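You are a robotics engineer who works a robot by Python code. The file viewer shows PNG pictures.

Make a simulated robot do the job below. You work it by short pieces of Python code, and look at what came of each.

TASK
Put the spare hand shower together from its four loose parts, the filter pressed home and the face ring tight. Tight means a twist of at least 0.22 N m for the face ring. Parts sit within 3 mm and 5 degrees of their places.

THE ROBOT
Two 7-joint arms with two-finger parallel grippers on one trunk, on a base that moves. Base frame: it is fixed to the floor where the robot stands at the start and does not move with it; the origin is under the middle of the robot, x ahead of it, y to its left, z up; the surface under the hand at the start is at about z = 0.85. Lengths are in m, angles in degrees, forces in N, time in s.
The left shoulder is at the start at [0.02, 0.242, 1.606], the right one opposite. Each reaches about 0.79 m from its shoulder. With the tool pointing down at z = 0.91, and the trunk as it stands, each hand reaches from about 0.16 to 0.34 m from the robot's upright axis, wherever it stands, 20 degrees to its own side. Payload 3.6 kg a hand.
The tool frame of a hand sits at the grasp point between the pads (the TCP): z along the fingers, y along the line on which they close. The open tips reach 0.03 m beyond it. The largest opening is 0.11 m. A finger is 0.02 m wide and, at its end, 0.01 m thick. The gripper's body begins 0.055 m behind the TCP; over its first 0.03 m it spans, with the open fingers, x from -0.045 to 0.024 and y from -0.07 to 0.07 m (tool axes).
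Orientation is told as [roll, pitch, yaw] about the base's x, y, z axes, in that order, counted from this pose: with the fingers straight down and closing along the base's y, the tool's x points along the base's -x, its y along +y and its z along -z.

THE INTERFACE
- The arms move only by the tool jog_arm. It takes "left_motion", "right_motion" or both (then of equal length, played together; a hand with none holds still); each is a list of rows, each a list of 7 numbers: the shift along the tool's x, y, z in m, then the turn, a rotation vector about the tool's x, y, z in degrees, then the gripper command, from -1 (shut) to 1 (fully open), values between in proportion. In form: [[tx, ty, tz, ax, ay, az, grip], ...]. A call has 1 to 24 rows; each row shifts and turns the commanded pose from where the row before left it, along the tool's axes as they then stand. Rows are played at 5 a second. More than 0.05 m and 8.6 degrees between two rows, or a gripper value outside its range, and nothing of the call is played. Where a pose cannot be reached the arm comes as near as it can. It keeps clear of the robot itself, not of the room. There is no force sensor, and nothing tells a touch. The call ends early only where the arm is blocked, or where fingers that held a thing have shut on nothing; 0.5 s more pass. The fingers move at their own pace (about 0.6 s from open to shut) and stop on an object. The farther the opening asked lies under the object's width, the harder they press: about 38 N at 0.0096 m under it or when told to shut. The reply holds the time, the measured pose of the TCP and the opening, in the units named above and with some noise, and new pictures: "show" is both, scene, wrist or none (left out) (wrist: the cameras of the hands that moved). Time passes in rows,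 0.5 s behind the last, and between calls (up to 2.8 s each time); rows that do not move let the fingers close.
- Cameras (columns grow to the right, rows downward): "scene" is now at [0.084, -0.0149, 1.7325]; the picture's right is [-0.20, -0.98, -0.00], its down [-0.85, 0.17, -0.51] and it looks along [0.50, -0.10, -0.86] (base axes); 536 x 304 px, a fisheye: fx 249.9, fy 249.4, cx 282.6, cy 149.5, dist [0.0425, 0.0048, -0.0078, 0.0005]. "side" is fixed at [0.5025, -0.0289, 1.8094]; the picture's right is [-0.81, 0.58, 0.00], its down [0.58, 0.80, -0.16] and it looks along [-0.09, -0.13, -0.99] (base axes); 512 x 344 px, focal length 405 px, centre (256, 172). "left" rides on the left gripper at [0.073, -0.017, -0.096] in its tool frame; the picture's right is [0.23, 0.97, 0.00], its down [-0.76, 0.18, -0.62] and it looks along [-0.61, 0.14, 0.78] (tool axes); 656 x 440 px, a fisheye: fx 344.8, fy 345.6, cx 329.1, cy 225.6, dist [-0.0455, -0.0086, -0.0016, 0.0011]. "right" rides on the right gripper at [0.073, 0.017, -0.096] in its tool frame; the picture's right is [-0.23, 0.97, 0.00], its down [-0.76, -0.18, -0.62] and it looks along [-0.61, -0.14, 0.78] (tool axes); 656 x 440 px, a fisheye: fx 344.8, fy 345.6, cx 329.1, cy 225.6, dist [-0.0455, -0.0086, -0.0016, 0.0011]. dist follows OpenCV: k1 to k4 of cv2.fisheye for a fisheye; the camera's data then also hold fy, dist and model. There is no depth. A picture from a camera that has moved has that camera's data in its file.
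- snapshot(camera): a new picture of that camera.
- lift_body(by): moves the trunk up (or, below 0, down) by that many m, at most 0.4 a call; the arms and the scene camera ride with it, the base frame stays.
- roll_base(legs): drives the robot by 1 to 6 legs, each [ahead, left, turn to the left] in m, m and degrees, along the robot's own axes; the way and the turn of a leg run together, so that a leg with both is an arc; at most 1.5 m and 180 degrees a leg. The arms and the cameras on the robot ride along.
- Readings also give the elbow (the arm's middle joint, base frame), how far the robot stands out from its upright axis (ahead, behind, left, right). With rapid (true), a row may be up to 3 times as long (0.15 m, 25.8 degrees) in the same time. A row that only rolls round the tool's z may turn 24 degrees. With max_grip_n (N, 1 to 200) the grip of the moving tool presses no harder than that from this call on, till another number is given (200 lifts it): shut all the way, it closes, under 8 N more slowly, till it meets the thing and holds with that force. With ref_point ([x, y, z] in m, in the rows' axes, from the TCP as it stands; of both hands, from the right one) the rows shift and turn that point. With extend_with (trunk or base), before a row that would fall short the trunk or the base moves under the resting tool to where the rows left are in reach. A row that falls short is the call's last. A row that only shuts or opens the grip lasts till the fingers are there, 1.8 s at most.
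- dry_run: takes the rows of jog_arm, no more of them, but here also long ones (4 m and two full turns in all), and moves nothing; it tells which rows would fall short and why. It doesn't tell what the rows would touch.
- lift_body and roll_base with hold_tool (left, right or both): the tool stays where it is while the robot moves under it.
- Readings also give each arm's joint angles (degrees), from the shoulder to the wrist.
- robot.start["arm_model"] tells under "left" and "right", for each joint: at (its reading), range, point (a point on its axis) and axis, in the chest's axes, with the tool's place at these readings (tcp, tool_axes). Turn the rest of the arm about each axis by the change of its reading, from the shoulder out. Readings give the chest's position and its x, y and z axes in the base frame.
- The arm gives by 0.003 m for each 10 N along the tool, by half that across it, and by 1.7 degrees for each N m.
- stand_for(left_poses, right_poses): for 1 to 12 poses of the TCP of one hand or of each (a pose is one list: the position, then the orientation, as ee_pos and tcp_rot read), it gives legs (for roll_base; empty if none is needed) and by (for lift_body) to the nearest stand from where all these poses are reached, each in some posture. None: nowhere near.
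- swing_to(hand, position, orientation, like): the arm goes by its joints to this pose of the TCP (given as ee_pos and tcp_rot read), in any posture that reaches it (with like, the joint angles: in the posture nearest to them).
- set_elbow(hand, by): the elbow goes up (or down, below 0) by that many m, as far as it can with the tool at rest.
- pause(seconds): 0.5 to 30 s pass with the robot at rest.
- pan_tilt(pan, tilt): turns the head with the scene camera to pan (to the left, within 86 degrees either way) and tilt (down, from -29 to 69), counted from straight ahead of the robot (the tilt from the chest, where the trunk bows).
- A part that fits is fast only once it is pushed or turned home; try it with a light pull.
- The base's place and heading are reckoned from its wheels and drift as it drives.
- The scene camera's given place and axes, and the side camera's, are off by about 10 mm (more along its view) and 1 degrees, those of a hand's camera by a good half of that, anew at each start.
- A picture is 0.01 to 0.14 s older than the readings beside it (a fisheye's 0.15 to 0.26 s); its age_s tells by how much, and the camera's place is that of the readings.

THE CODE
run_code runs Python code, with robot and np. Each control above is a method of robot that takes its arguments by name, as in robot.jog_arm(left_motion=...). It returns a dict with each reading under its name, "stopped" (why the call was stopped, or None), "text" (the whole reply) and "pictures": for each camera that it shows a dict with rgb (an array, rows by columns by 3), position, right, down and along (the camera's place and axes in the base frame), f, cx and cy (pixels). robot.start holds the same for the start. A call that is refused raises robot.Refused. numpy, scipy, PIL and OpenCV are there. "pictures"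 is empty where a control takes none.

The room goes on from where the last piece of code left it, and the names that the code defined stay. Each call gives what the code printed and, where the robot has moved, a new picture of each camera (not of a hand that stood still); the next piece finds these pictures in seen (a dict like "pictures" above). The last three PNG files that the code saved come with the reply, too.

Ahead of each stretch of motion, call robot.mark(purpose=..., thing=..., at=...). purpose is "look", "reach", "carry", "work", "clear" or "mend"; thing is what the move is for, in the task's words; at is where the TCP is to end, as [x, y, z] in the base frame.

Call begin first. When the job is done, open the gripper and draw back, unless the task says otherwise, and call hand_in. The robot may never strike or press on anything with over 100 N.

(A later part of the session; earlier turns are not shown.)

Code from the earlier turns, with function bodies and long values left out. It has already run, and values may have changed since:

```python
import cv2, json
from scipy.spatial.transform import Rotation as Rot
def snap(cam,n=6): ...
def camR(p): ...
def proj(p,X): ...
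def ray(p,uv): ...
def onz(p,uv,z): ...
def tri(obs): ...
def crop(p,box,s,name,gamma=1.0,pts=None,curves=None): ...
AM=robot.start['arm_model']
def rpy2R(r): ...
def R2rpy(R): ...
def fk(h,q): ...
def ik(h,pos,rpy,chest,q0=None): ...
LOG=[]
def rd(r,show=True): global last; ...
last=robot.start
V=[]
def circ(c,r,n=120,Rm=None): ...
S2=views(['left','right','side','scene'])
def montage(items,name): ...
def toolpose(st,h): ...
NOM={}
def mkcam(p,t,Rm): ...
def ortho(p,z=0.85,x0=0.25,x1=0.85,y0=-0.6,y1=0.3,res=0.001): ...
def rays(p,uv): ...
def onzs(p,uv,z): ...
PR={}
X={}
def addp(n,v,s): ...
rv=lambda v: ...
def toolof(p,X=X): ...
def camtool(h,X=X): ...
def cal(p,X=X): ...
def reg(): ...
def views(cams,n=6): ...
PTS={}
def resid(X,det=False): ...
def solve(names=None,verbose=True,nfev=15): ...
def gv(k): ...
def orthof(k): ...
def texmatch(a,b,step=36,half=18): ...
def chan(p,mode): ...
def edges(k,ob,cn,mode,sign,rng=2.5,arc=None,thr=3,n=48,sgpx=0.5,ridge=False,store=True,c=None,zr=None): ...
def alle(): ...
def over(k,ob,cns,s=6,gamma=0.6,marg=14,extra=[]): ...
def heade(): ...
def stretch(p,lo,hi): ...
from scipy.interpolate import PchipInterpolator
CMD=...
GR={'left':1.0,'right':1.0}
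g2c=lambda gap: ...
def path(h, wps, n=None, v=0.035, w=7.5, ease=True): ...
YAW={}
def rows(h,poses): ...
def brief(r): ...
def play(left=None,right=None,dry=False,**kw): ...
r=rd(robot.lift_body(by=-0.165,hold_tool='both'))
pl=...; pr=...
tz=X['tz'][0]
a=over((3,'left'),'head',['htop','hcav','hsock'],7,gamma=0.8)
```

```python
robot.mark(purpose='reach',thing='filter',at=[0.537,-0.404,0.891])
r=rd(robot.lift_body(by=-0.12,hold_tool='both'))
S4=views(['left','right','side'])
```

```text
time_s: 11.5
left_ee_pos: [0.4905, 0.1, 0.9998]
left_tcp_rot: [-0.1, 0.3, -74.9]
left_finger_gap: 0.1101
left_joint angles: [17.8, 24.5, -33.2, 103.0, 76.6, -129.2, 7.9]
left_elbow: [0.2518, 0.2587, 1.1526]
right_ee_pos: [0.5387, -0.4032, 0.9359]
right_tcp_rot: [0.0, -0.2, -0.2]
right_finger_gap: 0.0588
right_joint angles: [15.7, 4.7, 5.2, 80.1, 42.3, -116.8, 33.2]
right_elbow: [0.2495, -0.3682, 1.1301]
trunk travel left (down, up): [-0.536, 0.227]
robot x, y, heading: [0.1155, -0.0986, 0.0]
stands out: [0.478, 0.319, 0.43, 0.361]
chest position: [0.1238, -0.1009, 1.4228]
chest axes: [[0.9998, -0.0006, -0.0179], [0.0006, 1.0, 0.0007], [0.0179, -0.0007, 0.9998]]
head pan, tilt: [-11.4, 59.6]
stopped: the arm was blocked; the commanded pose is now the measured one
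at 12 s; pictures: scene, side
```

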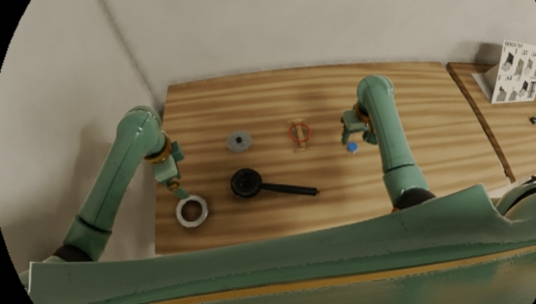

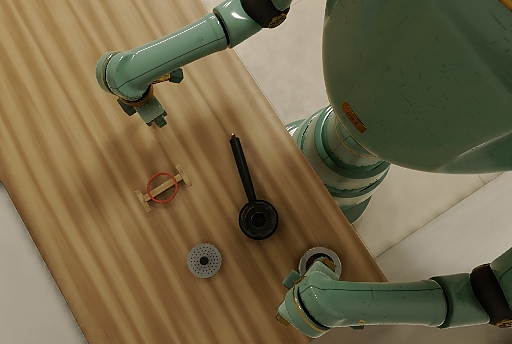

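```python
p=gv((4,'left')); q=gv((4,'side'))
crop(p,(0,0,220,260),4,'a.png',0.7,curves=[proj(p,circ((0.1155,-0.0986,0.85),0.11))])
crop(q,(240,40,450,290),4,'b.png',0.7,curves=[proj(q,circ((0.1155,-0.0986,0.85),0.11))])
crop(S4['right'],(0,0,656,440),1.5,'c.png')
for h in CMD: print(h,toolof(S4[h])[0],R2rpy(toolof(S4[h])[1]))
```

```text
left [0.49001629 0.09872049 0.99991378] [ -0.11637794   0.27691204 -74.98731137]
right [ 0.53781429 -0.40325584  0.93560889] [ 0.02969181 -0.17056528 -0.23910987]
at 12 s; pictures: a.png, b.png, c.png
```

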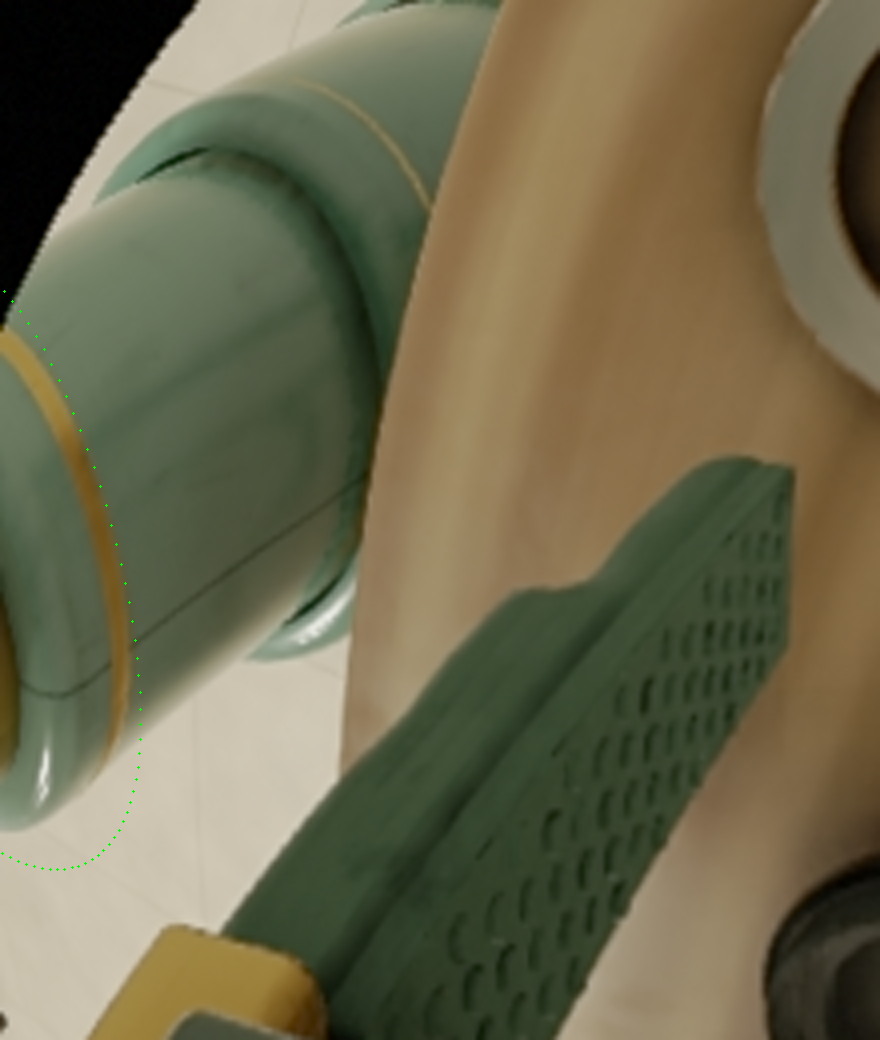

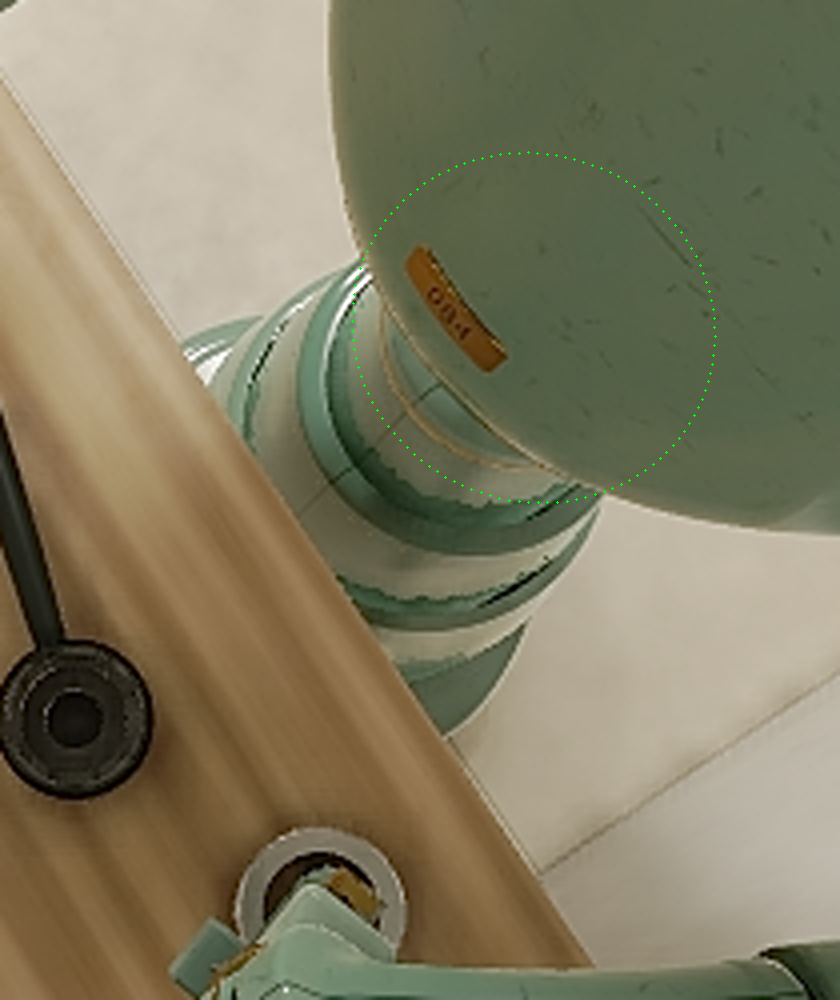

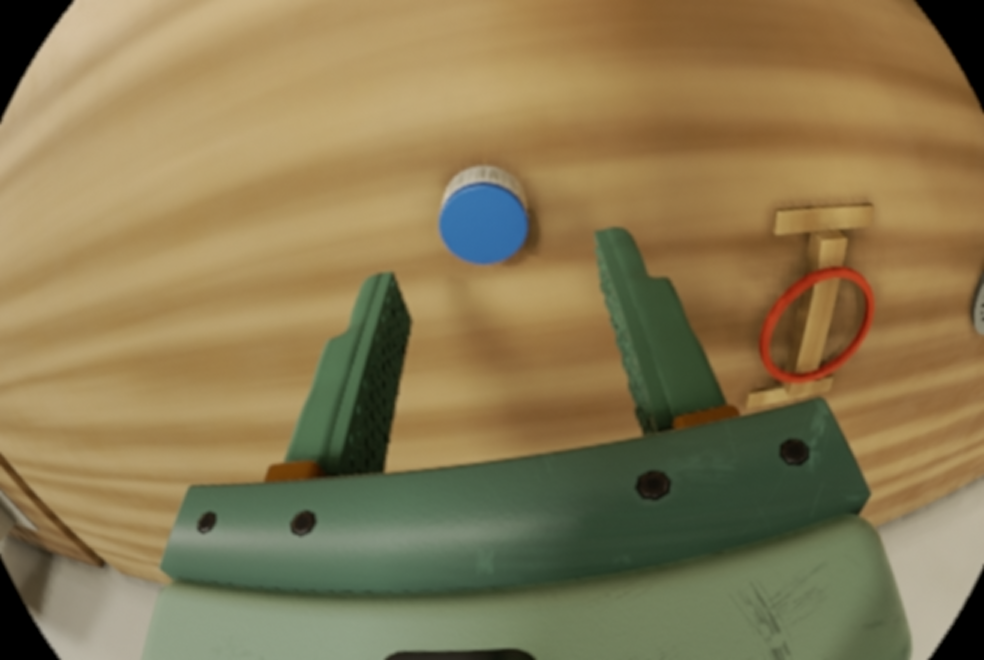

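```python
def shift(a,b,box):
    x0,y0,x1,y1=box; A=a['rgbf'].mean(2).astype(np.float32); B=b['rgbf'].mean(2).astype(np.float32)
    W=np.float32([[1,0,x0],[0,1,y0]]); cc,W=cv2.findTransformECC(A[y0:y1,x0:x1].copy(),B,W,cv2.MOTION_TRANSLATION,(3,100,1e-6),None,3)
    return (W[:,2]-[x0,y0]).round(2),round(cc,3)
for i in (1,2,3,4): print(i,'plate',shift(V[0]['side'],V[i]['side'],(180,238,228,284)),'seal',shift(V[0]['side'],V[i]['side'],(135,165,190,210)))
for i in (3,4): print(i,'base',shift(V[2]['side'],V[i]['side'],(284,116,298,128)))
print('base',shift(V[3]['side'],V[4]['side'],(348,202,372,226)))
for i in (3,4):
    for h in CMD: PR['v%d_%s'%(i,h)]=(np.zeros(6),np.r_[[0.003,0.003,0.001],[0.003]*3])
X['v4_right'][:]=X['v3_right']+[0,0.0025,0,0,0,0]; X['v4_left'][:]=X['v3_left']
for it in range(3):
    edges((4,'right'),'filter','ftop','blue',-1,arc=(0,100),n=36,rng=5)
    edges((4,'right'),'seal','seal','red',1,ridge=True,thr=15,rng=4)
    edges((4,'left'),'plate','ptop','b',-1,thr=6,rng=5); edges((4,'left'),'ring','rin','b',1,thr=6,rng=5)
    edges((4,'left'),'head','htop','blue',-1,arc=(0,55),n=72,thr=4,rng=4)
    if it: texmatch((4,'right'),(3,'right')); texmatch((4,'left'),(3,'left'))
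    solve(['v3_left','v3_right','v4_left','v4_right'],verbose=2*(it==2))
for l in LOG: print(l['time_s'],l['robot x, y, heading'],l['chest position'],l['chest axes'],l['stands out'])
```

```text
1 plate (array([0.02, 0.04]), 0.965) seal (array([ 0.26, -0.04]), 0.928)
2 plate (array([ 0.12, -0.02]), 0.866) seal (array([ 0.17, -0.42]), 0.847)
3 plate (array([0.11, 0.01]), 0.837) seal (array([ 0.04, -0.24]), 0.863)
4 plate (array([0.09, 0.03]), 0.839) seal (array([ 0.03, -0.23]), 0.855)
3 base (array([-0.37, -0.09]), 0.979)
4 base (array([-0.37,  0.04]), 0.981)
base (array([0.07, 0.16]), 0.998)
v3_left [-0.8  1.5 -0.1  0.2 -0.4  1.5] +- [0.1 0.2 0.1 0.8 0.7 0.4]
v3_right [-1.4  1.3 -0.7 -0.9 -0.5 -1.4] +- [0.1 0.1 0.1 0.7 1.1 0.3]
v4_left [-0.6  3.3  0.3 -5.1  0.   1.8] +- [0.1 0.1 0.2 0.8 0.8 0.5]
v4_right [-0.5  4.4  1.1 -2.3 -0.6  2.2] +- [0.1 0.1 0.1 0.7 1.1 0.4]
2.3 [0.0028, -0.0018, 0.0] [0.0037, 0.0009, 1.4653] [[1.0, 0.0, -0.0099], [0.0, 1.0, 0.0001], [0.0099, -0.0001, 1.0]] [0.42, 0.27, 0.304, 0.375]
4.8 [0.1157, -0.0989, 0.0] [0.1194, -0.099, 1.466] [[1.0, -0.0006, -0.009], [0.0006, 1.0, -0.0009], [0.009, 0.0009, 1.0]] [0.419, 0.319, 0.31, 0.374]
6.0 [0.1154, -0.0988, 0.0] [0.1236, -0.0997, 1.4275] [[0.9999, -0.0006, -0.0171], [0.0006, 1.0, 0.0001], [0.0171, -0.0002, 0.9999]] [0.421, 0.319, 0.304, 0.374]
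9.7 [0.1155, -0.0988, 0.0] [0.1231, -0.1034, 1.428] [[0.9999, -0.0006, -0.0167], [0.0006, 1.0, 0.0022], [0.0167, -0.0023, 0.9999]] [0.477, 0.319, 0.441, 0.362]
11.5 [0.1155, -0.0986, 0.0] [0.1238, -0.1009, 1.4228] [[0.9998, -0.0006, -0.0179], [0.0006, 1.0, 0.0007], [0.0179, -0.0007, 0.9998]] [0.478, 0.319, 0.43, 0.361]
at 12 s; pictures: none, as the robot has not moved
```

```python
q=gv((4,'side')); p=gv((0,'left')); p1=gv((1,'left'))
ln=lambda y,z: np.c_[np.linspace(-0.3,0.9,60),np.full(60,y),np.full(60,z)]
crop(q,(340,150,512,344),5,'a.png',0.7,curves=[proj(q,ln(0.30,0)),proj(q,ln(0.34,0))])
crop(p1,(340,0,656,330),3,'b.png',0.7,curves=[proj(p1,ln(0.30,0)),proj(p1,ln(0.34,0))])
s=V[0]['scene']; vl=lambda x,y: np.c_[np.full(40,x),np.full(40,y),np.linspace(0.5,1.8,40)]
print(onz(s,(203,89),0.85),onz(s,(432,69),0.85))
crop(s,(0,0,300,304),3,'c.png',1,curves=[proj(s,vl(1.0,0.30)),proj(s,vl(1.0,0.34))])
```

```text
[1.01929103 0.20738121 0.85      ] [ 0.97028323 -1.11860645  0.85      ]
at 12 s; pictures: a.png, b.png, c.png
```

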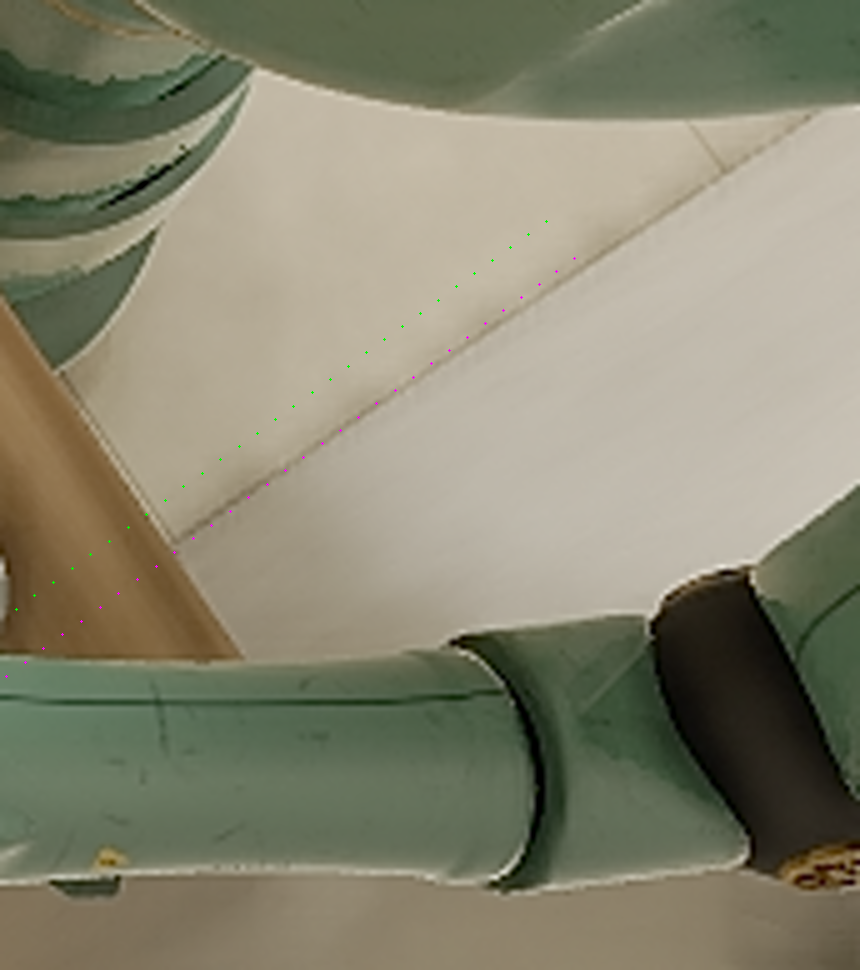

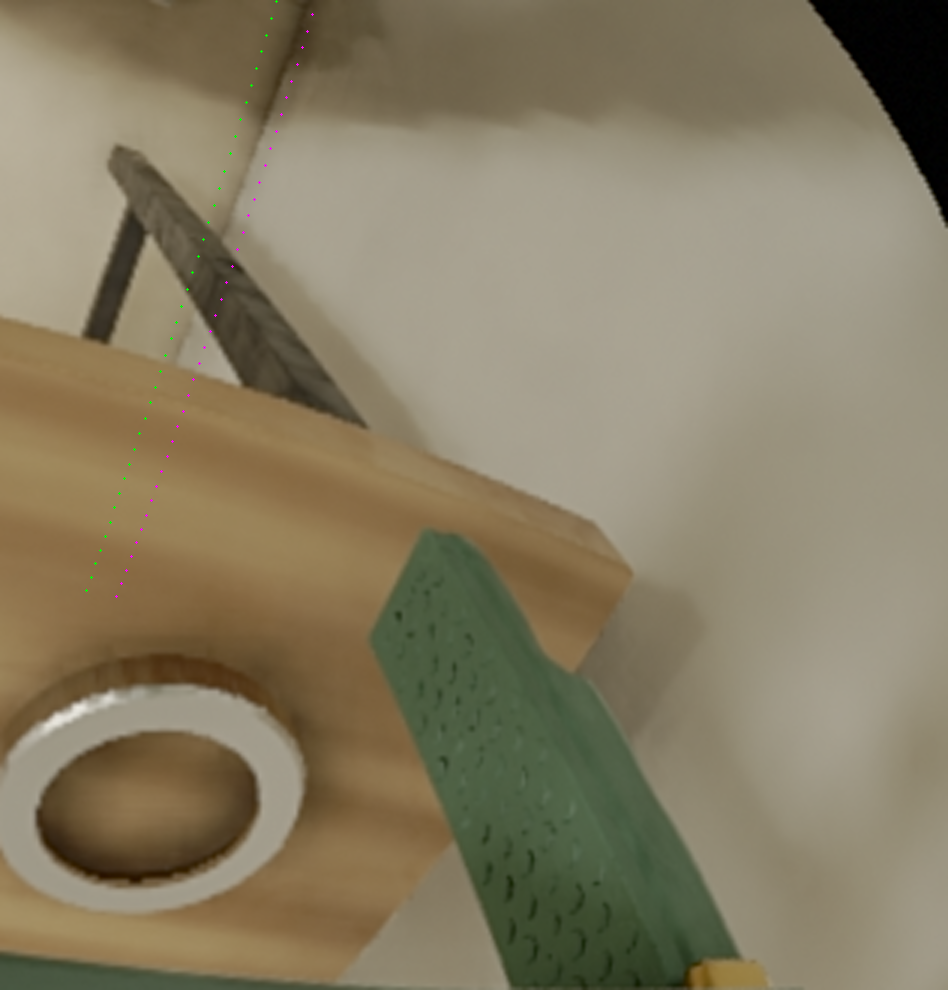

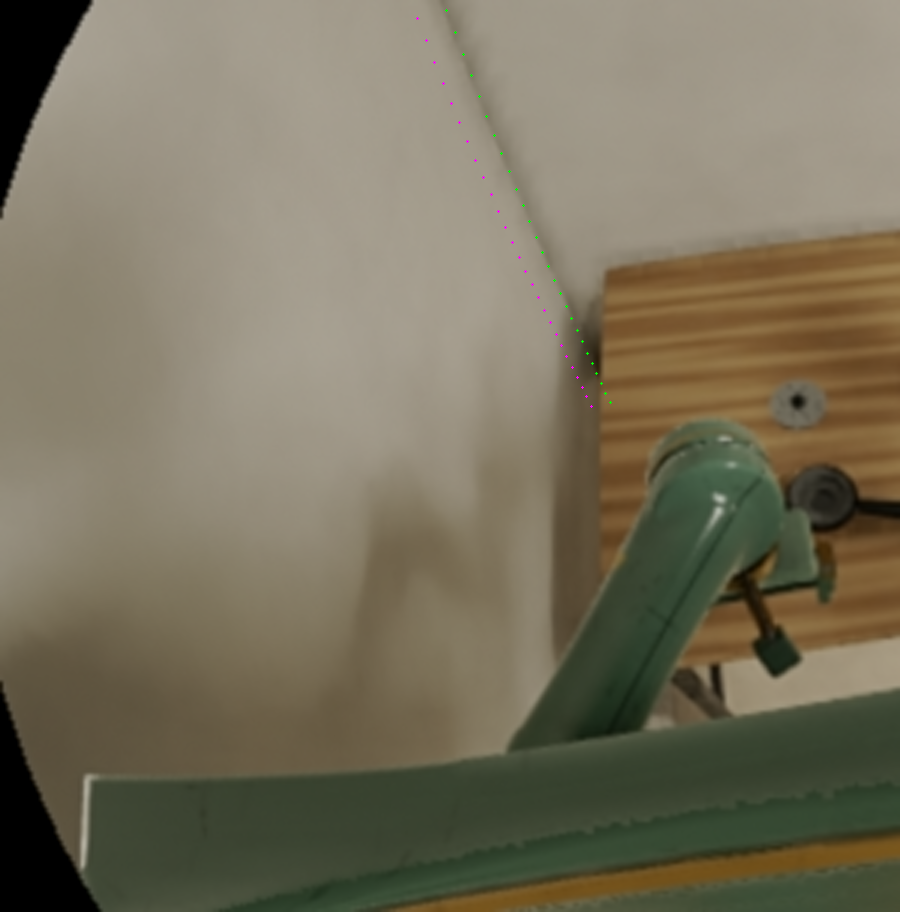

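```python
def chestR(z): return rv([0,max(0,(1.512-z))*0.2,0])
def track(h,q,seq,n=25,show=True):
    # seq: list of (pos,rpy,chest); least-motion tracking, first entry is the start
    q=np.array(q,float); rg=np.array(AM[h]['range'])
    for a,b in zip(seq[:-1],seq[1:]):
        a=np.concatenate(a); b=np.concatenate(b); ym=-9
        for u in np.linspace(0,1,n):
            w=a+(b-a)*u; Rc=chestR(w[8]); pt=Rc.T@(w[:3]-w[6:]); Rt=Rc.T@rpy2R(w[3:6])
            for it in range(2):
                p,Rr,pts=fk(h,q); e=np.r_[pt-p,Rot.from_matrix(Rt@Rr.T).as_rotvec()]; J=np.zeros((6,7))
                for j in range(7):
                    q2=q.copy(); q2[j]+=0.01; p2,R2,_=fk(h,q2); J[:,j]=np.r_[p2-p,Rot.from_matrix(R2@Rr.T).as_rotvec()]/0.01
                dq=np.linalg.pinv(J)@e; lim=(q+dq<rg[:,0]+2)|(q+dq>rg[:,1]-2)
                if lim.any(): J[:,lim]=0; dq=np.linalg.pinv(J)@e
                q=q+np.clip(dq,-15,15)
            el=Rc@pts[3]+w[6:]; ym=max(ym,el[1])
        if show: print(h,b[:6],'q',q.round(0),'elbow',el.round(3),'ymax',round(ym,3),'err',np.linalg.norm(e).round(4))
    return q
c0=(0.1236,-0.0997,1.4275)
track('left',[4.5,-2.4,-40.1,103.9,53.4,-138.5,93.2],[((0.4013,-0.0733,0.9908),(0,0,0),c0),((0.49,0.10,1.0),(0,0,-75),c0)])
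c0=(0.1238,-0.1,1.4228); c1=(0.1238,-0.18,1.4228); c2=(0.134,-0.18,1.335)
track('left',last['left_joint angles'],[((0.49,0.1,1.0),(0,0,-75),c0),((0.49,0.02,1.0),(0,0,-75),c1),((0.49,0.02,1.0),(0,0,-75),c2),((0.57,0.08,1.0),(0,0,-110),c2),((0.637,-0.058,0.886),(0,0,-90),c2),((0.481,-0.06,0.92),(0,0,-30),c2),((0.429,0.107,0.95),(0,0,0),c2),((0.429,0.107,0.885),(0,0,0),c2),((0.481,-0.06,0.92),(0,0,30),c2)])
track('right',last['right_joint angles'],[((0.538,-0.403,0.936),(0,0,0),c0),((0.538,-0.403,0.936),(0,0,0),c1),((0.538,-0.403,0.936),(0,0,0),c2),((0.481,-0.06,0.90),(0,0,0),c2),((0.623,-0.253,0.89),(0,0,0),c2),((0.425,-0.22,0.885),(0,0,71),c2)])
```

```text
left [  0.49   0.1    1.     0.     0.   -75.  ] q [  19.   27.  -36.  102.   76. -125.    7.] elbow [0.255 0.267 1.163] ymax 0.267 err 0.0003
left [  0.49   0.02   1.     0.     0.   -75.  ] q [  18.   25.  -33.  103.   76. -129.    7.] elbow [0.25  0.177 1.152] ymax 0.257 err 0.0
left [  0.49   0.02   1.     0.     0.   -75.  ] q [  29.   33.  -38.  116.  104. -146.   33.] elbow [0.296 0.216 1.101] ymax 0.216 err 0.0002
left [   0.57    0.08    1.      0.      0.   -110.  ] q [  31.   25.  -23.   97.   97. -150.  -22.] elbow [0.317 0.185 1.097] ymax 0.215 err 0.0002
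left [  0.637  -0.058   0.886   0.      0.    -90.   ] q [  42.    2.  -33.   54.   56. -107.  -31.] elbow [0.372 0.055 1.11 ] ymax 0.185 err 0.0009
left [  0.481  -0.06    0.92    0.      0.    -30.   ] q [   8.   -8.  -15.  104.   51. -145.   42.] elbow [0.211 0.009 1.031] ymax 0.062 err 0.0007
left [0.429 0.107 0.95  0.    0.    0.   ] q [   3.  -15.   20.  123.   55. -162.   44.] elbow [ 0.188 -0.011  1.032] ymax 0.009 err 0.0008
left [0.429 0.107 0.885 0.    0.    0.   ] q [  -4.   -2.   10.  113.   50. -135.   41.] elbow [0.149 0.058 1.021] ymax 0.058 err 0.0001
left [ 0.481 -0.06   0.92   0.     0.    30.   ] q [   5.  -21.   -5.  104.   32. -139.   83.] elbow [ 0.199 -0.051  1.046] ymax 0.058 err 0.0003
right [ 0.538 -0.403  0.936  0.     0.     0.   ] q [  15.   -3.   -0.   81.   37. -117.   40.] elbow [ 0.249 -0.407  1.128] ymax -0.371 err 0.0
right [ 0.538 -0.403  0.936  0.     0.     0.   ] q [  18.  -13.    9.   98.   41. -144.   46.] elbow [ 0.263 -0.355  1.048] ymax -0.355 err 0.0001
right [ 0.481 -0.06   0.9    0.     0.     0.   ] q [  30.  -21.  -50.   62.   49. -117.   93.] elbow [ 0.304 -0.29   1.093] ymax -0.29 err 0.0068
right [ 0.623 -0.253  0.89   0.     0.     0.   ] q [  42.   -2.  -38.   55.   57. -108.   66.] elbow [ 0.372 -0.394  1.112] ymax -0.29 err 0.0003
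right [ 0.425 -0.22   0.885  0.     0.    71.   ] q [  21.   12.  -58.  101.   68. -126.   33.] elbow [ 0.271 -0.464  1.047] ymax -0.394 err 0.0003
at 12 s; pictures: none, as the robot has not moved
```

```python
robot.mark(purpose='mend',thing='left elbow off the wall',at=[0.49,0.025,1.0])
r=rd(robot.roll_base(legs=[[0,-0.075,0]],hold_tool='right'))
```

```text
time_s: 13.6
left_ee_pos: [0.4907, 0.0228, 0.9992]
left_tcp_rot: [-0.1, 0.3, -74.9]
left_finger_gap: 0.1101
left_joint angles: [17.8, 24.6, -33.2, 103.0, 76.6, -129.2, 7.9]
left_elbow: [0.2497, 0.179, 1.1526]
right_ee_pos: [0.5389, -0.4029, 0.9355]
right_tcp_rot: [0.0, -0.2, -0.2]
right_finger_gap: 0.0588
right_joint angles: [15.3, -2.5, 0.3, 81.1, 36.7, -117.1, 39.5]
right_elbow: [0.2488, -0.4037, 1.1304]
trunk travel left (down, up): [-0.536, 0.227]
robot x, y, heading: [0.1141, -0.1705, -0.1]
stands out: [0.48, 0.319, 0.43, 0.298]
chest position: [0.1244, -0.1755, 1.4229]
chest axes: [[0.9998, -0.0007, -0.0181], [0.0007, 1.0, 0.0004], [0.0181, -0.0004, 0.9998]]
head pan, tilt: [-11.4, 59.6]
at 14 s; pictures: scene, left, side
```

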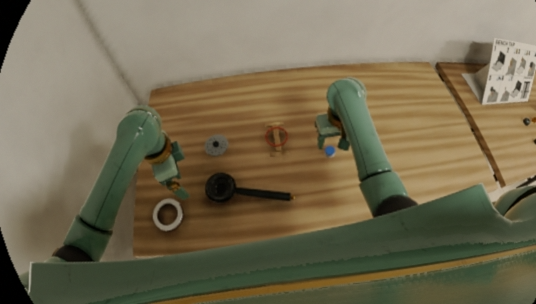

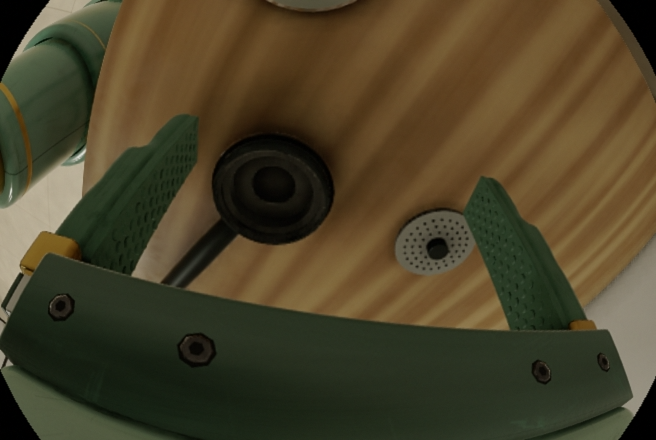

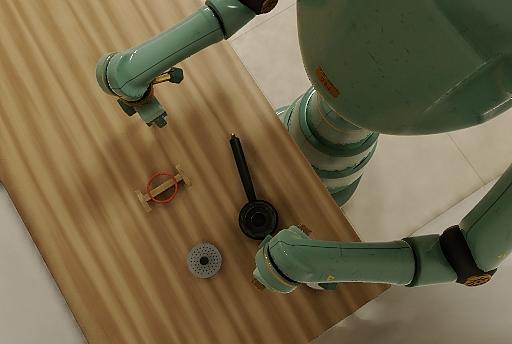

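```python
S5=views(['left','right'])
robot.mark(purpose='reach',thing='filter',at=[0.537,-0.404,0.891])
r=rd(robot.lift_body(by=-0.08,hold_tool='both'))
S6=views(['left','right','side'])
for h in CMD: print(h,toolof(S6[h])[0],R2rpy(toolof(S6[h])[1]))
montage([over((6,'right'),'filter',['ftop'],6),over((6,'left'),'head',['htop','hcav','hsock'],5)],'a.png')
```

```text
time_s: 15.0
left_ee_pos: [0.4909, 0.025, 1.0009]
left_tcp_rot: [0.0, 0.3, -75.0]
left_finger_gap: 0.1101
left_joint angles: [22.7, 28.1, -34.5, 111.0, 92.1, -142.0, 22.8]
left_elbow: [0.2726, 0.2012, 1.1175]
right_ee_pos: [0.5371, -0.4002, 0.9357]
right_tcp_rot: [0.0, -0.2, -0.2]
right_finger_gap: 0.0588
right_joint angles: [16.1, -7.8, 5.3, 91.7, 39.7, -132.8, 43.2]
right_elbow: [0.2529, -0.3779, 1.0789]
right hand out of reach, approached as far as the arm can: row 1
trunk travel left (down, up): [-0.486, 0.278]
robot x, y, heading: [0.1141, -0.1704, -0.1]
stands out: [0.48, 0.319, 0.448, 0.302]
chest position: [0.1293, -0.175, 1.371]
chest axes: [[0.9995, -0.0007, -0.0328], [0.0007, 1.0, 0.0], [0.0328, 0.0, 0.9995]]
head pan, tilt: [-11.4, 59.6]
left [0.48999591 0.02401857 1.00078042] [ -0.08038882   0.15385849 -75.0155476 ]
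right [ 0.53760726 -0.40118204  0.93588462] [ 0.029423   -0.22966465 -0.25891099]
at 15 s; pictures: scene, side, a.png
```

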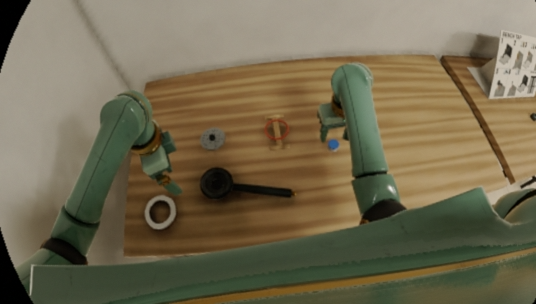

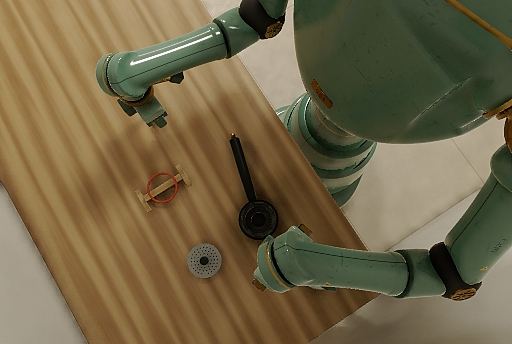

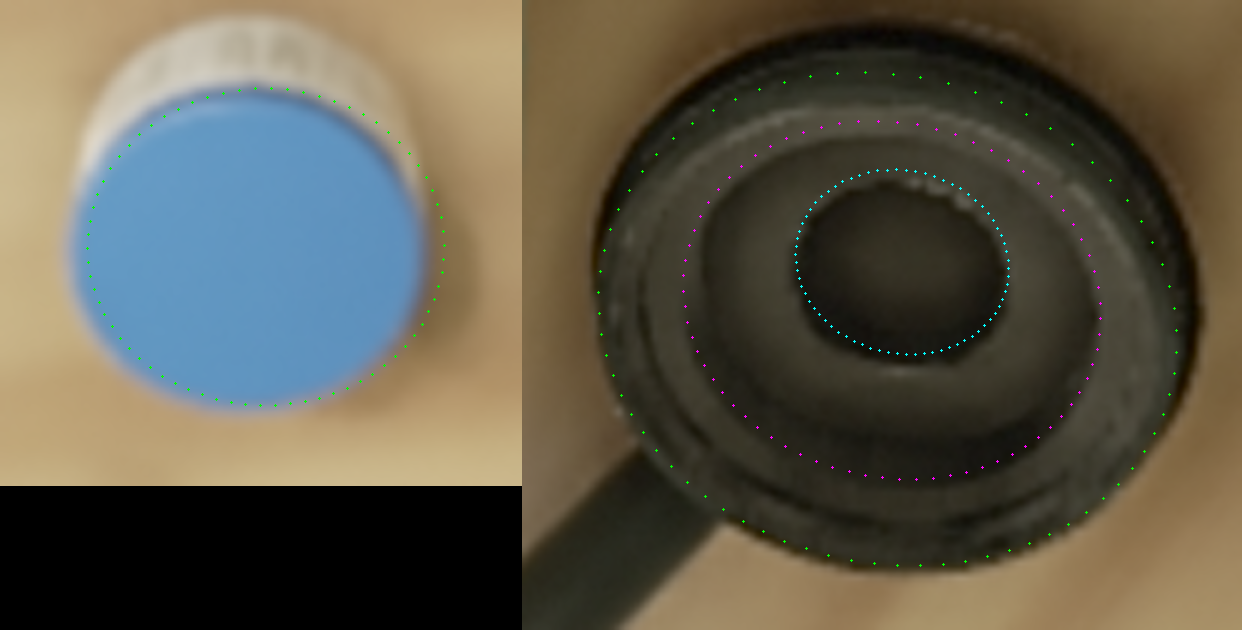

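```python
addp('odo2',np.zeros(3),np.array([0.004,0.004,0.005]))
def toolof(p,X=X):
    h=p['cam']; t0,Rc=NOM[h]; Rt=camR(p).T@Rc; t=p['position']-Rt@t0
    if 'state' in p: t=0.6*t+0.4*np.array(p['state'][h+'_ee_pos'])
    e=X.get('v%d_%s'%(p['i'],h))
    if e is not None: t=t+e[:3]; Rt=rv(e[3:])@Rt
    if p['i']<3 and 'odo' in X:
        o=X['odo' if p['i']<2 else 'odo2']; Ro=rv([0,0,o[2]]); t=Ro@t+[o[0],o[1],0]; Rt=Ro@Rt
    return t,Rt
def headedges(k,rng=2.5,sock=True):
    edges(k,'head','htop','blue',-1,arc=(0,55),n=72,thr=3,rng=rng)
    if sock: edges(k,'head','hsock','g',1,thr=1.2,n=24,rng=2,sgpx=0.8)
for i in (5,6):
    for h in CMD: X['v%d_%s'%(i,h)][1]=0.002; PR['v%d_%s'%(i,h)]=(np.zeros(6),np.r_[[0.003,0.003,0.001],[0.002]*3])
for it in range(3):
    for i in (5,6):
        edges((i,'right'),'filter','ftop','blue',-1,arc=(0,100),n=36,rng=4)
        edges((i,'right'),'seal','seal','red',1,ridge=True,thr=15,rng=3)
        edges((i,'left'),'plate','ptop','b',-1,thr=6,rng=3); headedges((i,'left'))
        if it: texmatch((i,'right'),(3,'right')); texmatch((i,'left'),(3,'left'))
    solve(['v5_left','v5_right','v6_left','v6_right'],verbose=2*(it==2))
VP=np.r_[[0.0005]*3,[0.0012]*3]
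def reg():
    for i,S in enumerate(V):
        for c in S:
            S[c]['i']=i
            if c in('left','right'): addp('v%d_%s'%(i,c),np.zeros(6),VP if i not in(3,4) else np.r_[[0.003,0.003,0.001],[0.003]*3])
reg(); solve(verbose=2)
for h in CMD: CMD[h]=list(toolof(S6[h],{}))
def dry(h,wps):
    print(h,end=': '); play(**{h:[(np.array(p,float),rpy2R(r),0.,r[2]) for p,r in wps]},dry=True)
dry('right',[((0.537,-0.405,0.89),(0,0,0)),((0.537,-0.405,0.95),(0,0,0)),((0.481,-0.063,0.95),(0,0,0)),((0.481,-0.063,0.88),(0,0,0)),((0.481,-0.063,0.95),(0,0,0)),((0.623,-0.254,0.888),(0,0,0))])
dry('left',[((0.57,0.08,1.0),(0,0,-110)),((0.637,-0.059,0.885),(0,0,-90)),((0.481,-0.063,0.91),(0,0,-30)),((0.429,0.106,0.95),(0,0,0)),((0.429,0.106,0.885),(0,0,0))])
```

```text
v5_left [-1.5  2.5  0.6 -1.8 -0.2  0.1] +- [0.1 0.3 0.3 1.1 0.8 0.8]
v5_right [-2.3  2.6  1.5 -1.3 -1.6  2. ] +- [0.1 0.1 0.1 0.4 0.6 0.3]
v6_left [-1.2  2.  -0.2 -1.5 -1.8  1.1] +- [0.1 0.3 0.3 1.1 0.9 0.8]
v6_right [-0.8  1.6  1.3 -0.2 -1.4  1.7] +- [0.1 0.1 0.1 0.4 0.6 0.3]
he_left [-14.7   0.1  15.    5.   12.1  -3.5] +- [0.2 0.1 0.2 1.1 1.5 0.7]
in_left [   0.1  484.6 -104.6] +- [  0.8 415.7 279.2]
he_right [ 5.9 -0.3 -3.   4.9 -4.   5.7] +- [0.2 0.1 0.2 1.1 1.6 0.8]
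in_right [  0.4 596.9 -39.1] +- [  0.7 444.2 217.6]
side [ 1.2 -2.8 -4.1  3.   8.9 12.1] +- [2.3 1.5 0.9 1.9 2.1 1. ]
odo [ 2.1 -1.6  0. ] +- [0.5 0.7 0.9]
tz [848.2] +- [0.4]
padw [9.4] +- [0.1]
scr [ 22.6  24.9  45.3 -62.7] +- [0.3 0.2 0.3 0.2]
v0_left [-0.2 -0.8  0.1 -1.2  0.5 -0.4] +- [0.4 0.4 0.3 0.8 0.8 0.8]
v0_right [-0.8  0.7  0.1 -0.9  1.3  1. ] +- [0.4 0.4 0.3 0.7 0.8 0.8]
v1_left [ 0.6 -0.3  0.1 -0.8 -0.1  0.2] +- [0.4 0.4 0.3 1.  1.1 0.9]
v1_right [ 0.4  0.3  1.1  1.8 -0.2 -0.5] +- [0.4 0.4 0.3 0.7 0.8 0.8]
v2_left [-0.2 -0.1 -0.9  1.8  0.3  0.2] +- [0.4 0.4 0.3 0.8 0.9 0.9]
v2_right [ 0.3  0.1 -0.9  1.7  0.2 -0.7] +- [0.4 0.4 0.3 0.7 0.8 0.9]
p_knob [638.2 -59.7 860.7] +- [1.3 1.  1.6]
p_corner [321.3 236.7 843.6] +- [1.3 2.8 3. ]
o_filter [ 538.6 -406.3] +- [0.5 0.4]
o_seal [ 624.6 -255.4] +- [0.4 0.4]
o_plate [638.3 -59.7] +- [0.4 0.4]
o_ring [430.5 105.6] +- [0.4 0.4]
o_head [482.6 -64.3] +- [0.3 0.3]
c_ftop [869.2  15.8] +- [0.5 0.1]
c_seal [862.6  33.5] +- [0.4 0.1]
c_ptop [854.3  39.2] +- [0.4 0.1]
c_rin [863.5  33.6] +- [0.4 0.1]
c_htop [883.1  41.6] +- [0.5 0.3]
c_hcav [875.4  30.7] +- [0.4 0.1]
c_hsock [862.5  16.3] +- [0.4 0.1]
v3_left [ 0.5 -0.9  0.2  1.   0.9  1. ] +- [0.4 0.4 0.3 1.1 0.8 0.9]
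v3_right [ 0.  -0.9 -1.8 -0.8 -0.1 -3.1] +- [0.4 0.4 0.3 0.7 0.8 0.7]
v4_left [ 0.8  0.9  0.1 -4.1  1.4  1.4] +- [0.4 0.5 0.3 1.1 0.9 0.9]
v4_right [ 0.3  2.3  0.2 -2.2 -0.1  0.5] +- [0.4 0.4 0.3 0.7 0.9 0.7]
v5_left [-0.1  0.2  0.2  0.1 -0.2 -0.5] +- [0.3 0.4 0.3 0.9 0.9 0.8]
v5_right [-0.8  0.4  0.6 -1.  -0.7  0.5] +- [0.4 0.4 0.3 0.7 0.8 0.7]
v6_left [ 0.2 -0.  -0.4  0.  -1.1 -0. ] +- [0.3 0.4 0.3 0.9 0.9 0.8]
v6_right [ 0.6 -0.6  0.3  0.  -0.7  0.2] +- [0.4 0.4 0.3 0.7 0.8 0.7]
odo2 [ 2.5 -2.7 -1.4] +- [0.5 0.7 1. ]
right: right hand would fall short: row 4, 5 (row 4: the arm would meet the other arm; short by 0.057 m and 0.0 degrees; another posture of the arm reaches the last pose; with extend_with the robot looks for a place from which the rows are in reach)
left: every row is in reach
at 15 s; pictures: scene, side
```

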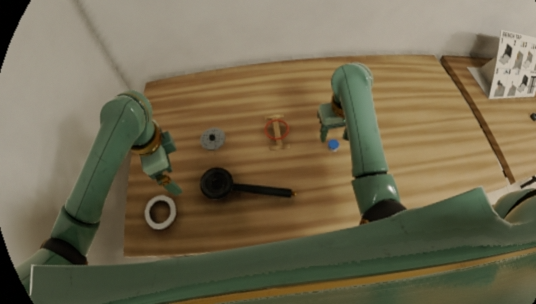

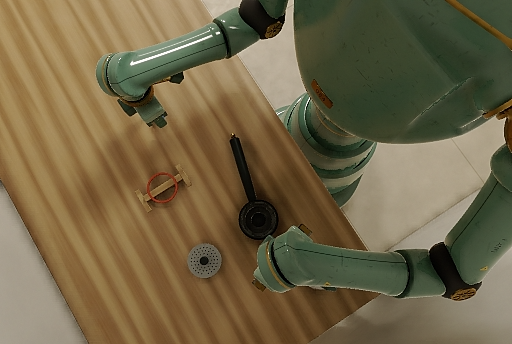

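```python
mk=lambda wps:[(np.array(p,float),rpy2R(r),0.,r[2]) for p,r in wps]
SB=((0.57,0.085,1.0),(0,0,-112))
play(mk([SB]*6),mk([((0.537,-0.405,0.89),(0,0,0)),((0.537,-0.405,0.95),(0,0,0)),((0.4826,-0.064,0.95),(0,0,0)),((0.4826,-0.064,0.88),(0,0,0)),((0.481,-0.063,0.95),(0,0,0)),((0.6246,-0.255,0.886),(0,0,0))]),dry=True)
def chestR(z): return rv([0,0.0328,0])
CH=tuple(last['chest position'])
track('left',last['left_joint angles'],[((0.49,0.024,1.0),(0,0,-75),CH),SB+(CH,)])
for h in CMD: CMD[h]=list(toolof(S6[h]))
def hold(h,n=1,g=None): return [(CMD[h][0],CMD[h][1],GR[h] if g is None else g,YAW.get(h,0))]*n
pl=path('left',[SB+(None,)])
pr=path('right',[((0.5386,-0.4063,0.915),(0,0,0),None),((0.5386,-0.4063,0.8912),(0,0,0),g2c(0.05))],n=len(pl))
robot.mark(purpose='reach',thing='filter',at=[0.5386,-0.4063,0.8912])
r=play(pl,pr); print(r['left_elbow'],r['stands out'])
S7=views(['left','right'])
montage([over((7,'right'),'filter',['ftop'],6,marg=50)],'a.png')
```

```text
every row is in reach
left [   0.57     0.085    1.       0.       0.    -112.   ] q [  30.   26.  -27.   92.   86. -135.  -36.] elbow [0.308 0.193 1.132] ymax 0.199 err 0.0
t 17.6 stopped None
  left [0.5694, 0.0867, 1.0001] [-0.4, 0.1, -111.8] gap 0.1101 q [30.2, 26.8, -27.0, 92.3, 86.6, -135.0, -35.3] meas-cmd mm [-0.6  1.7  0.1] cmd rpy [   0.    0. -112.]
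  right [0.5382, -0.4083, 0.8901] [-0.1, 0.0, -0.2] gap 0.0498 q [15.2, -2.8, 1.6, 83.5, 37.4, -119.5, 39.3] meas-cmd mm [-0.4 -2.  -1.1] cmd rpy [0. 0. 0.]
[0.3085, 0.1911, 1.1326] [0.521, 0.319, 0.445, 0.298]
at 18 s; pictures: scene, right, left, side, a.png
```

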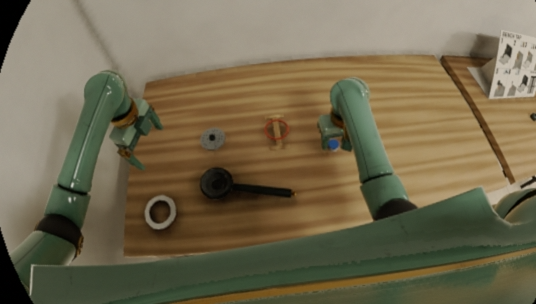

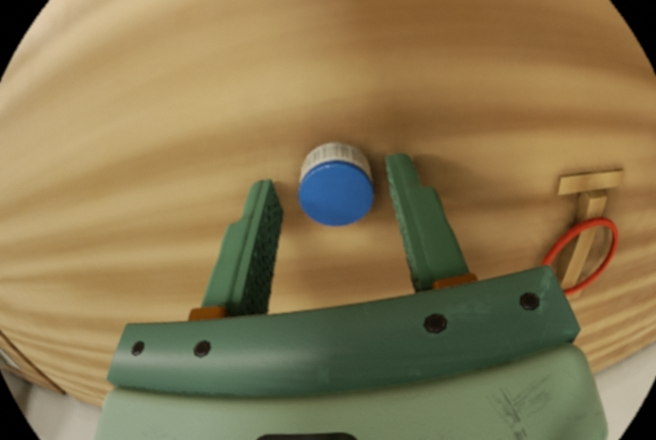

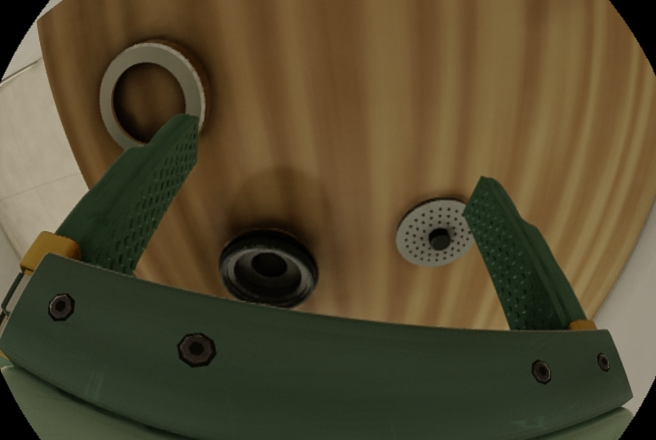

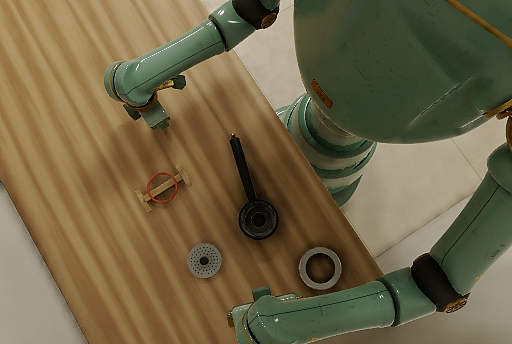

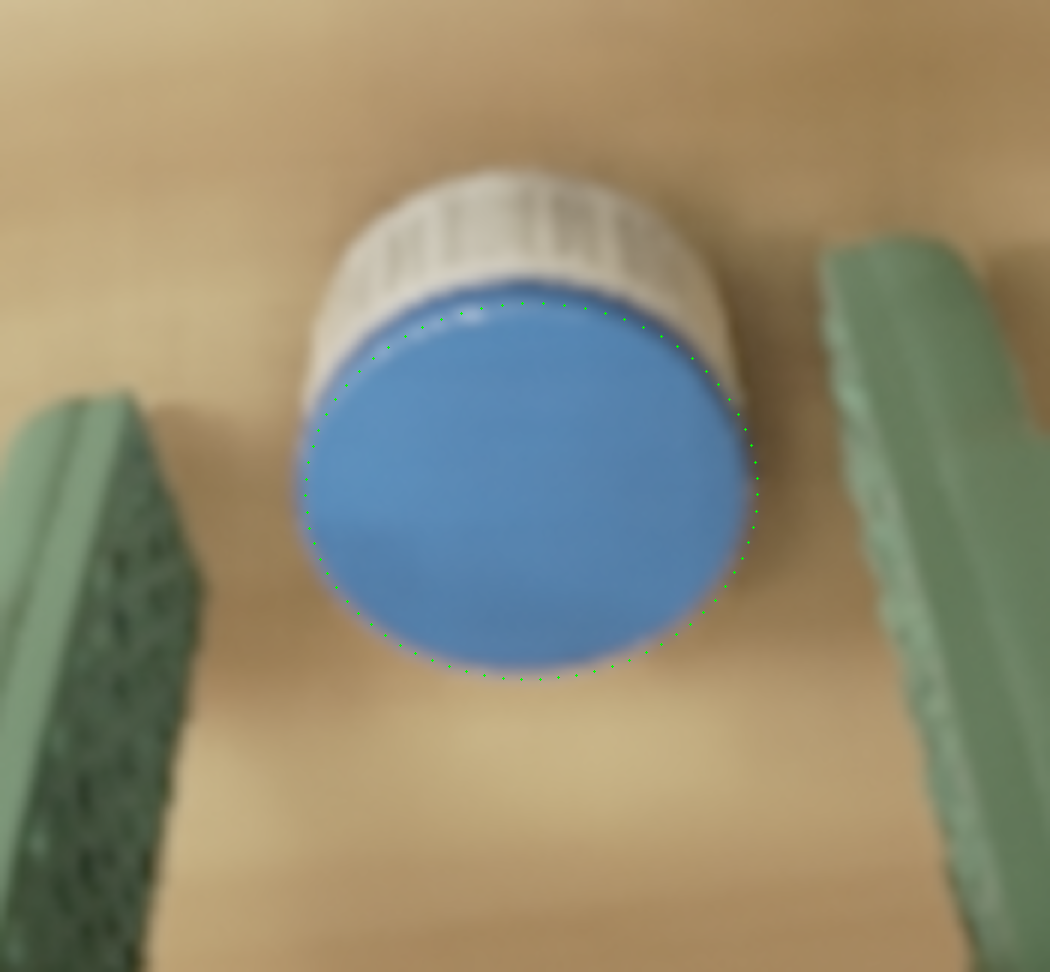

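```python
for it in range(2):
    edges((7,'right'),'filter','ftop','blue',-1,arc=(0,100),n=36,rng=4); edges((7,'right'),'seal','seal','red',1,ridge=True,thr=15,rng=3)
    edges((7,'left'),'plate','ptop','b',-1,thr=6,rng=3); edges((7,'left'),'ring','rin','b',1,thr=6,rng=3); edges((7,'left'),'head','hsock','g',1,thr=2,n=24,rng=2); edges((7,'left'),'head','hcav','g',1,thr=2,rng=1.8,arc=(0,90))
    if it: texmatch((7,'right'),(3,'right')); texmatch((7,'left'),(3,'left'))
    solve(['v7_left','v7_right'],verbose=2*it)
t,Rt=toolof(S7['right']); print('filter top in tool',Rt.T@(np.r_[X['o_filter'],X['c_ftop'][0]]-t), t)
robot.mark(purpose='reach',thing='filter',at=[0.5386,-0.4063,0.8912])
r=play(right=hold('right',1,-1),max_grip_n=30)
if 0.026<r['right_finger_gap']<0.035:
    robot.mark(purpose='carry',thing='filter',at=[0.4826,-0.0643,0.922])
    r=play(right=path('right',[((0.5386,-0.40,0.925),None,None),((0.52,-0.30,0.955),None,None),((0.487,-0.09,0.955),None,None),((0.4828,-0.0635,0.94),None,None),((0.4828,-0.0635,0.922),None,None)]))
    S8=views(['left','right'])
    montage([over((8,'right'),'head',['htop','hcav','hsock'],4,marg=20),over((8,'left'),'head',['htop','hcav','hsock'],6,marg=25)],'a.png')
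```

```text
v7_left [ 0.8 -0.2  0.6 -0.5 -0.7  0.1] +- [0.2 0.2 0.1 0.8 0.7 0.6]
v7_right [-0.   0.6  0.6 -0.3 -2.3  0.1] +- [0.1 0.1 0.1 0.4 0.6 0.4]
filter top in tool [-0.00074284  0.00148995  0.02124762] [ 0.53787547 -0.40772696  0.89040739]
t 18.8 stopped None
  left [0.5693, 0.0867, 1.0] [-0.4, 0.1, -111.8] gap 0.1101 q [30.2, 26.8, -27.0, 92.3, 86.6, -135.0, -35.3] meas-cmd mm [-0.7  1.7  0. ] cmd rpy [   0.    0. -112.]
  right [0.5384, -0.408, 0.8902] [-0.3, 0.2, -0.1] gap 0.0303 q [15.3, -2.9, 1.7, 83.4, 37.4, -119.6, 39.4] meas-cmd mm [-0.2 -1.7 -1. ] cmd rpy [0. 0. 0.]
t 23.2 stopped None
  left [0.5695, 0.0866, 1.0] [-0.4, 0.1, -111.8] gap 0.1101 q [30.3, 26.8, -27.0, 92.4, 86.7, -135.1, -35.2] meas-cmd mm [-0.5  1.6  0. ] cmd rpy [   0.    0. -112.]
  right [0.482, -0.0673, 0.9207] [-0.3, 0.3, 0.0] gap 0.0303 q [41.1, -13.5, -69.0, 59.5, 65.6, -106.5, 98.1] meas-cmd mm [-0.8 -3.8 -1.3] cmd rpy [0. 0. 0.]
at 23 s; pictures: scene, right, side, a.png
```

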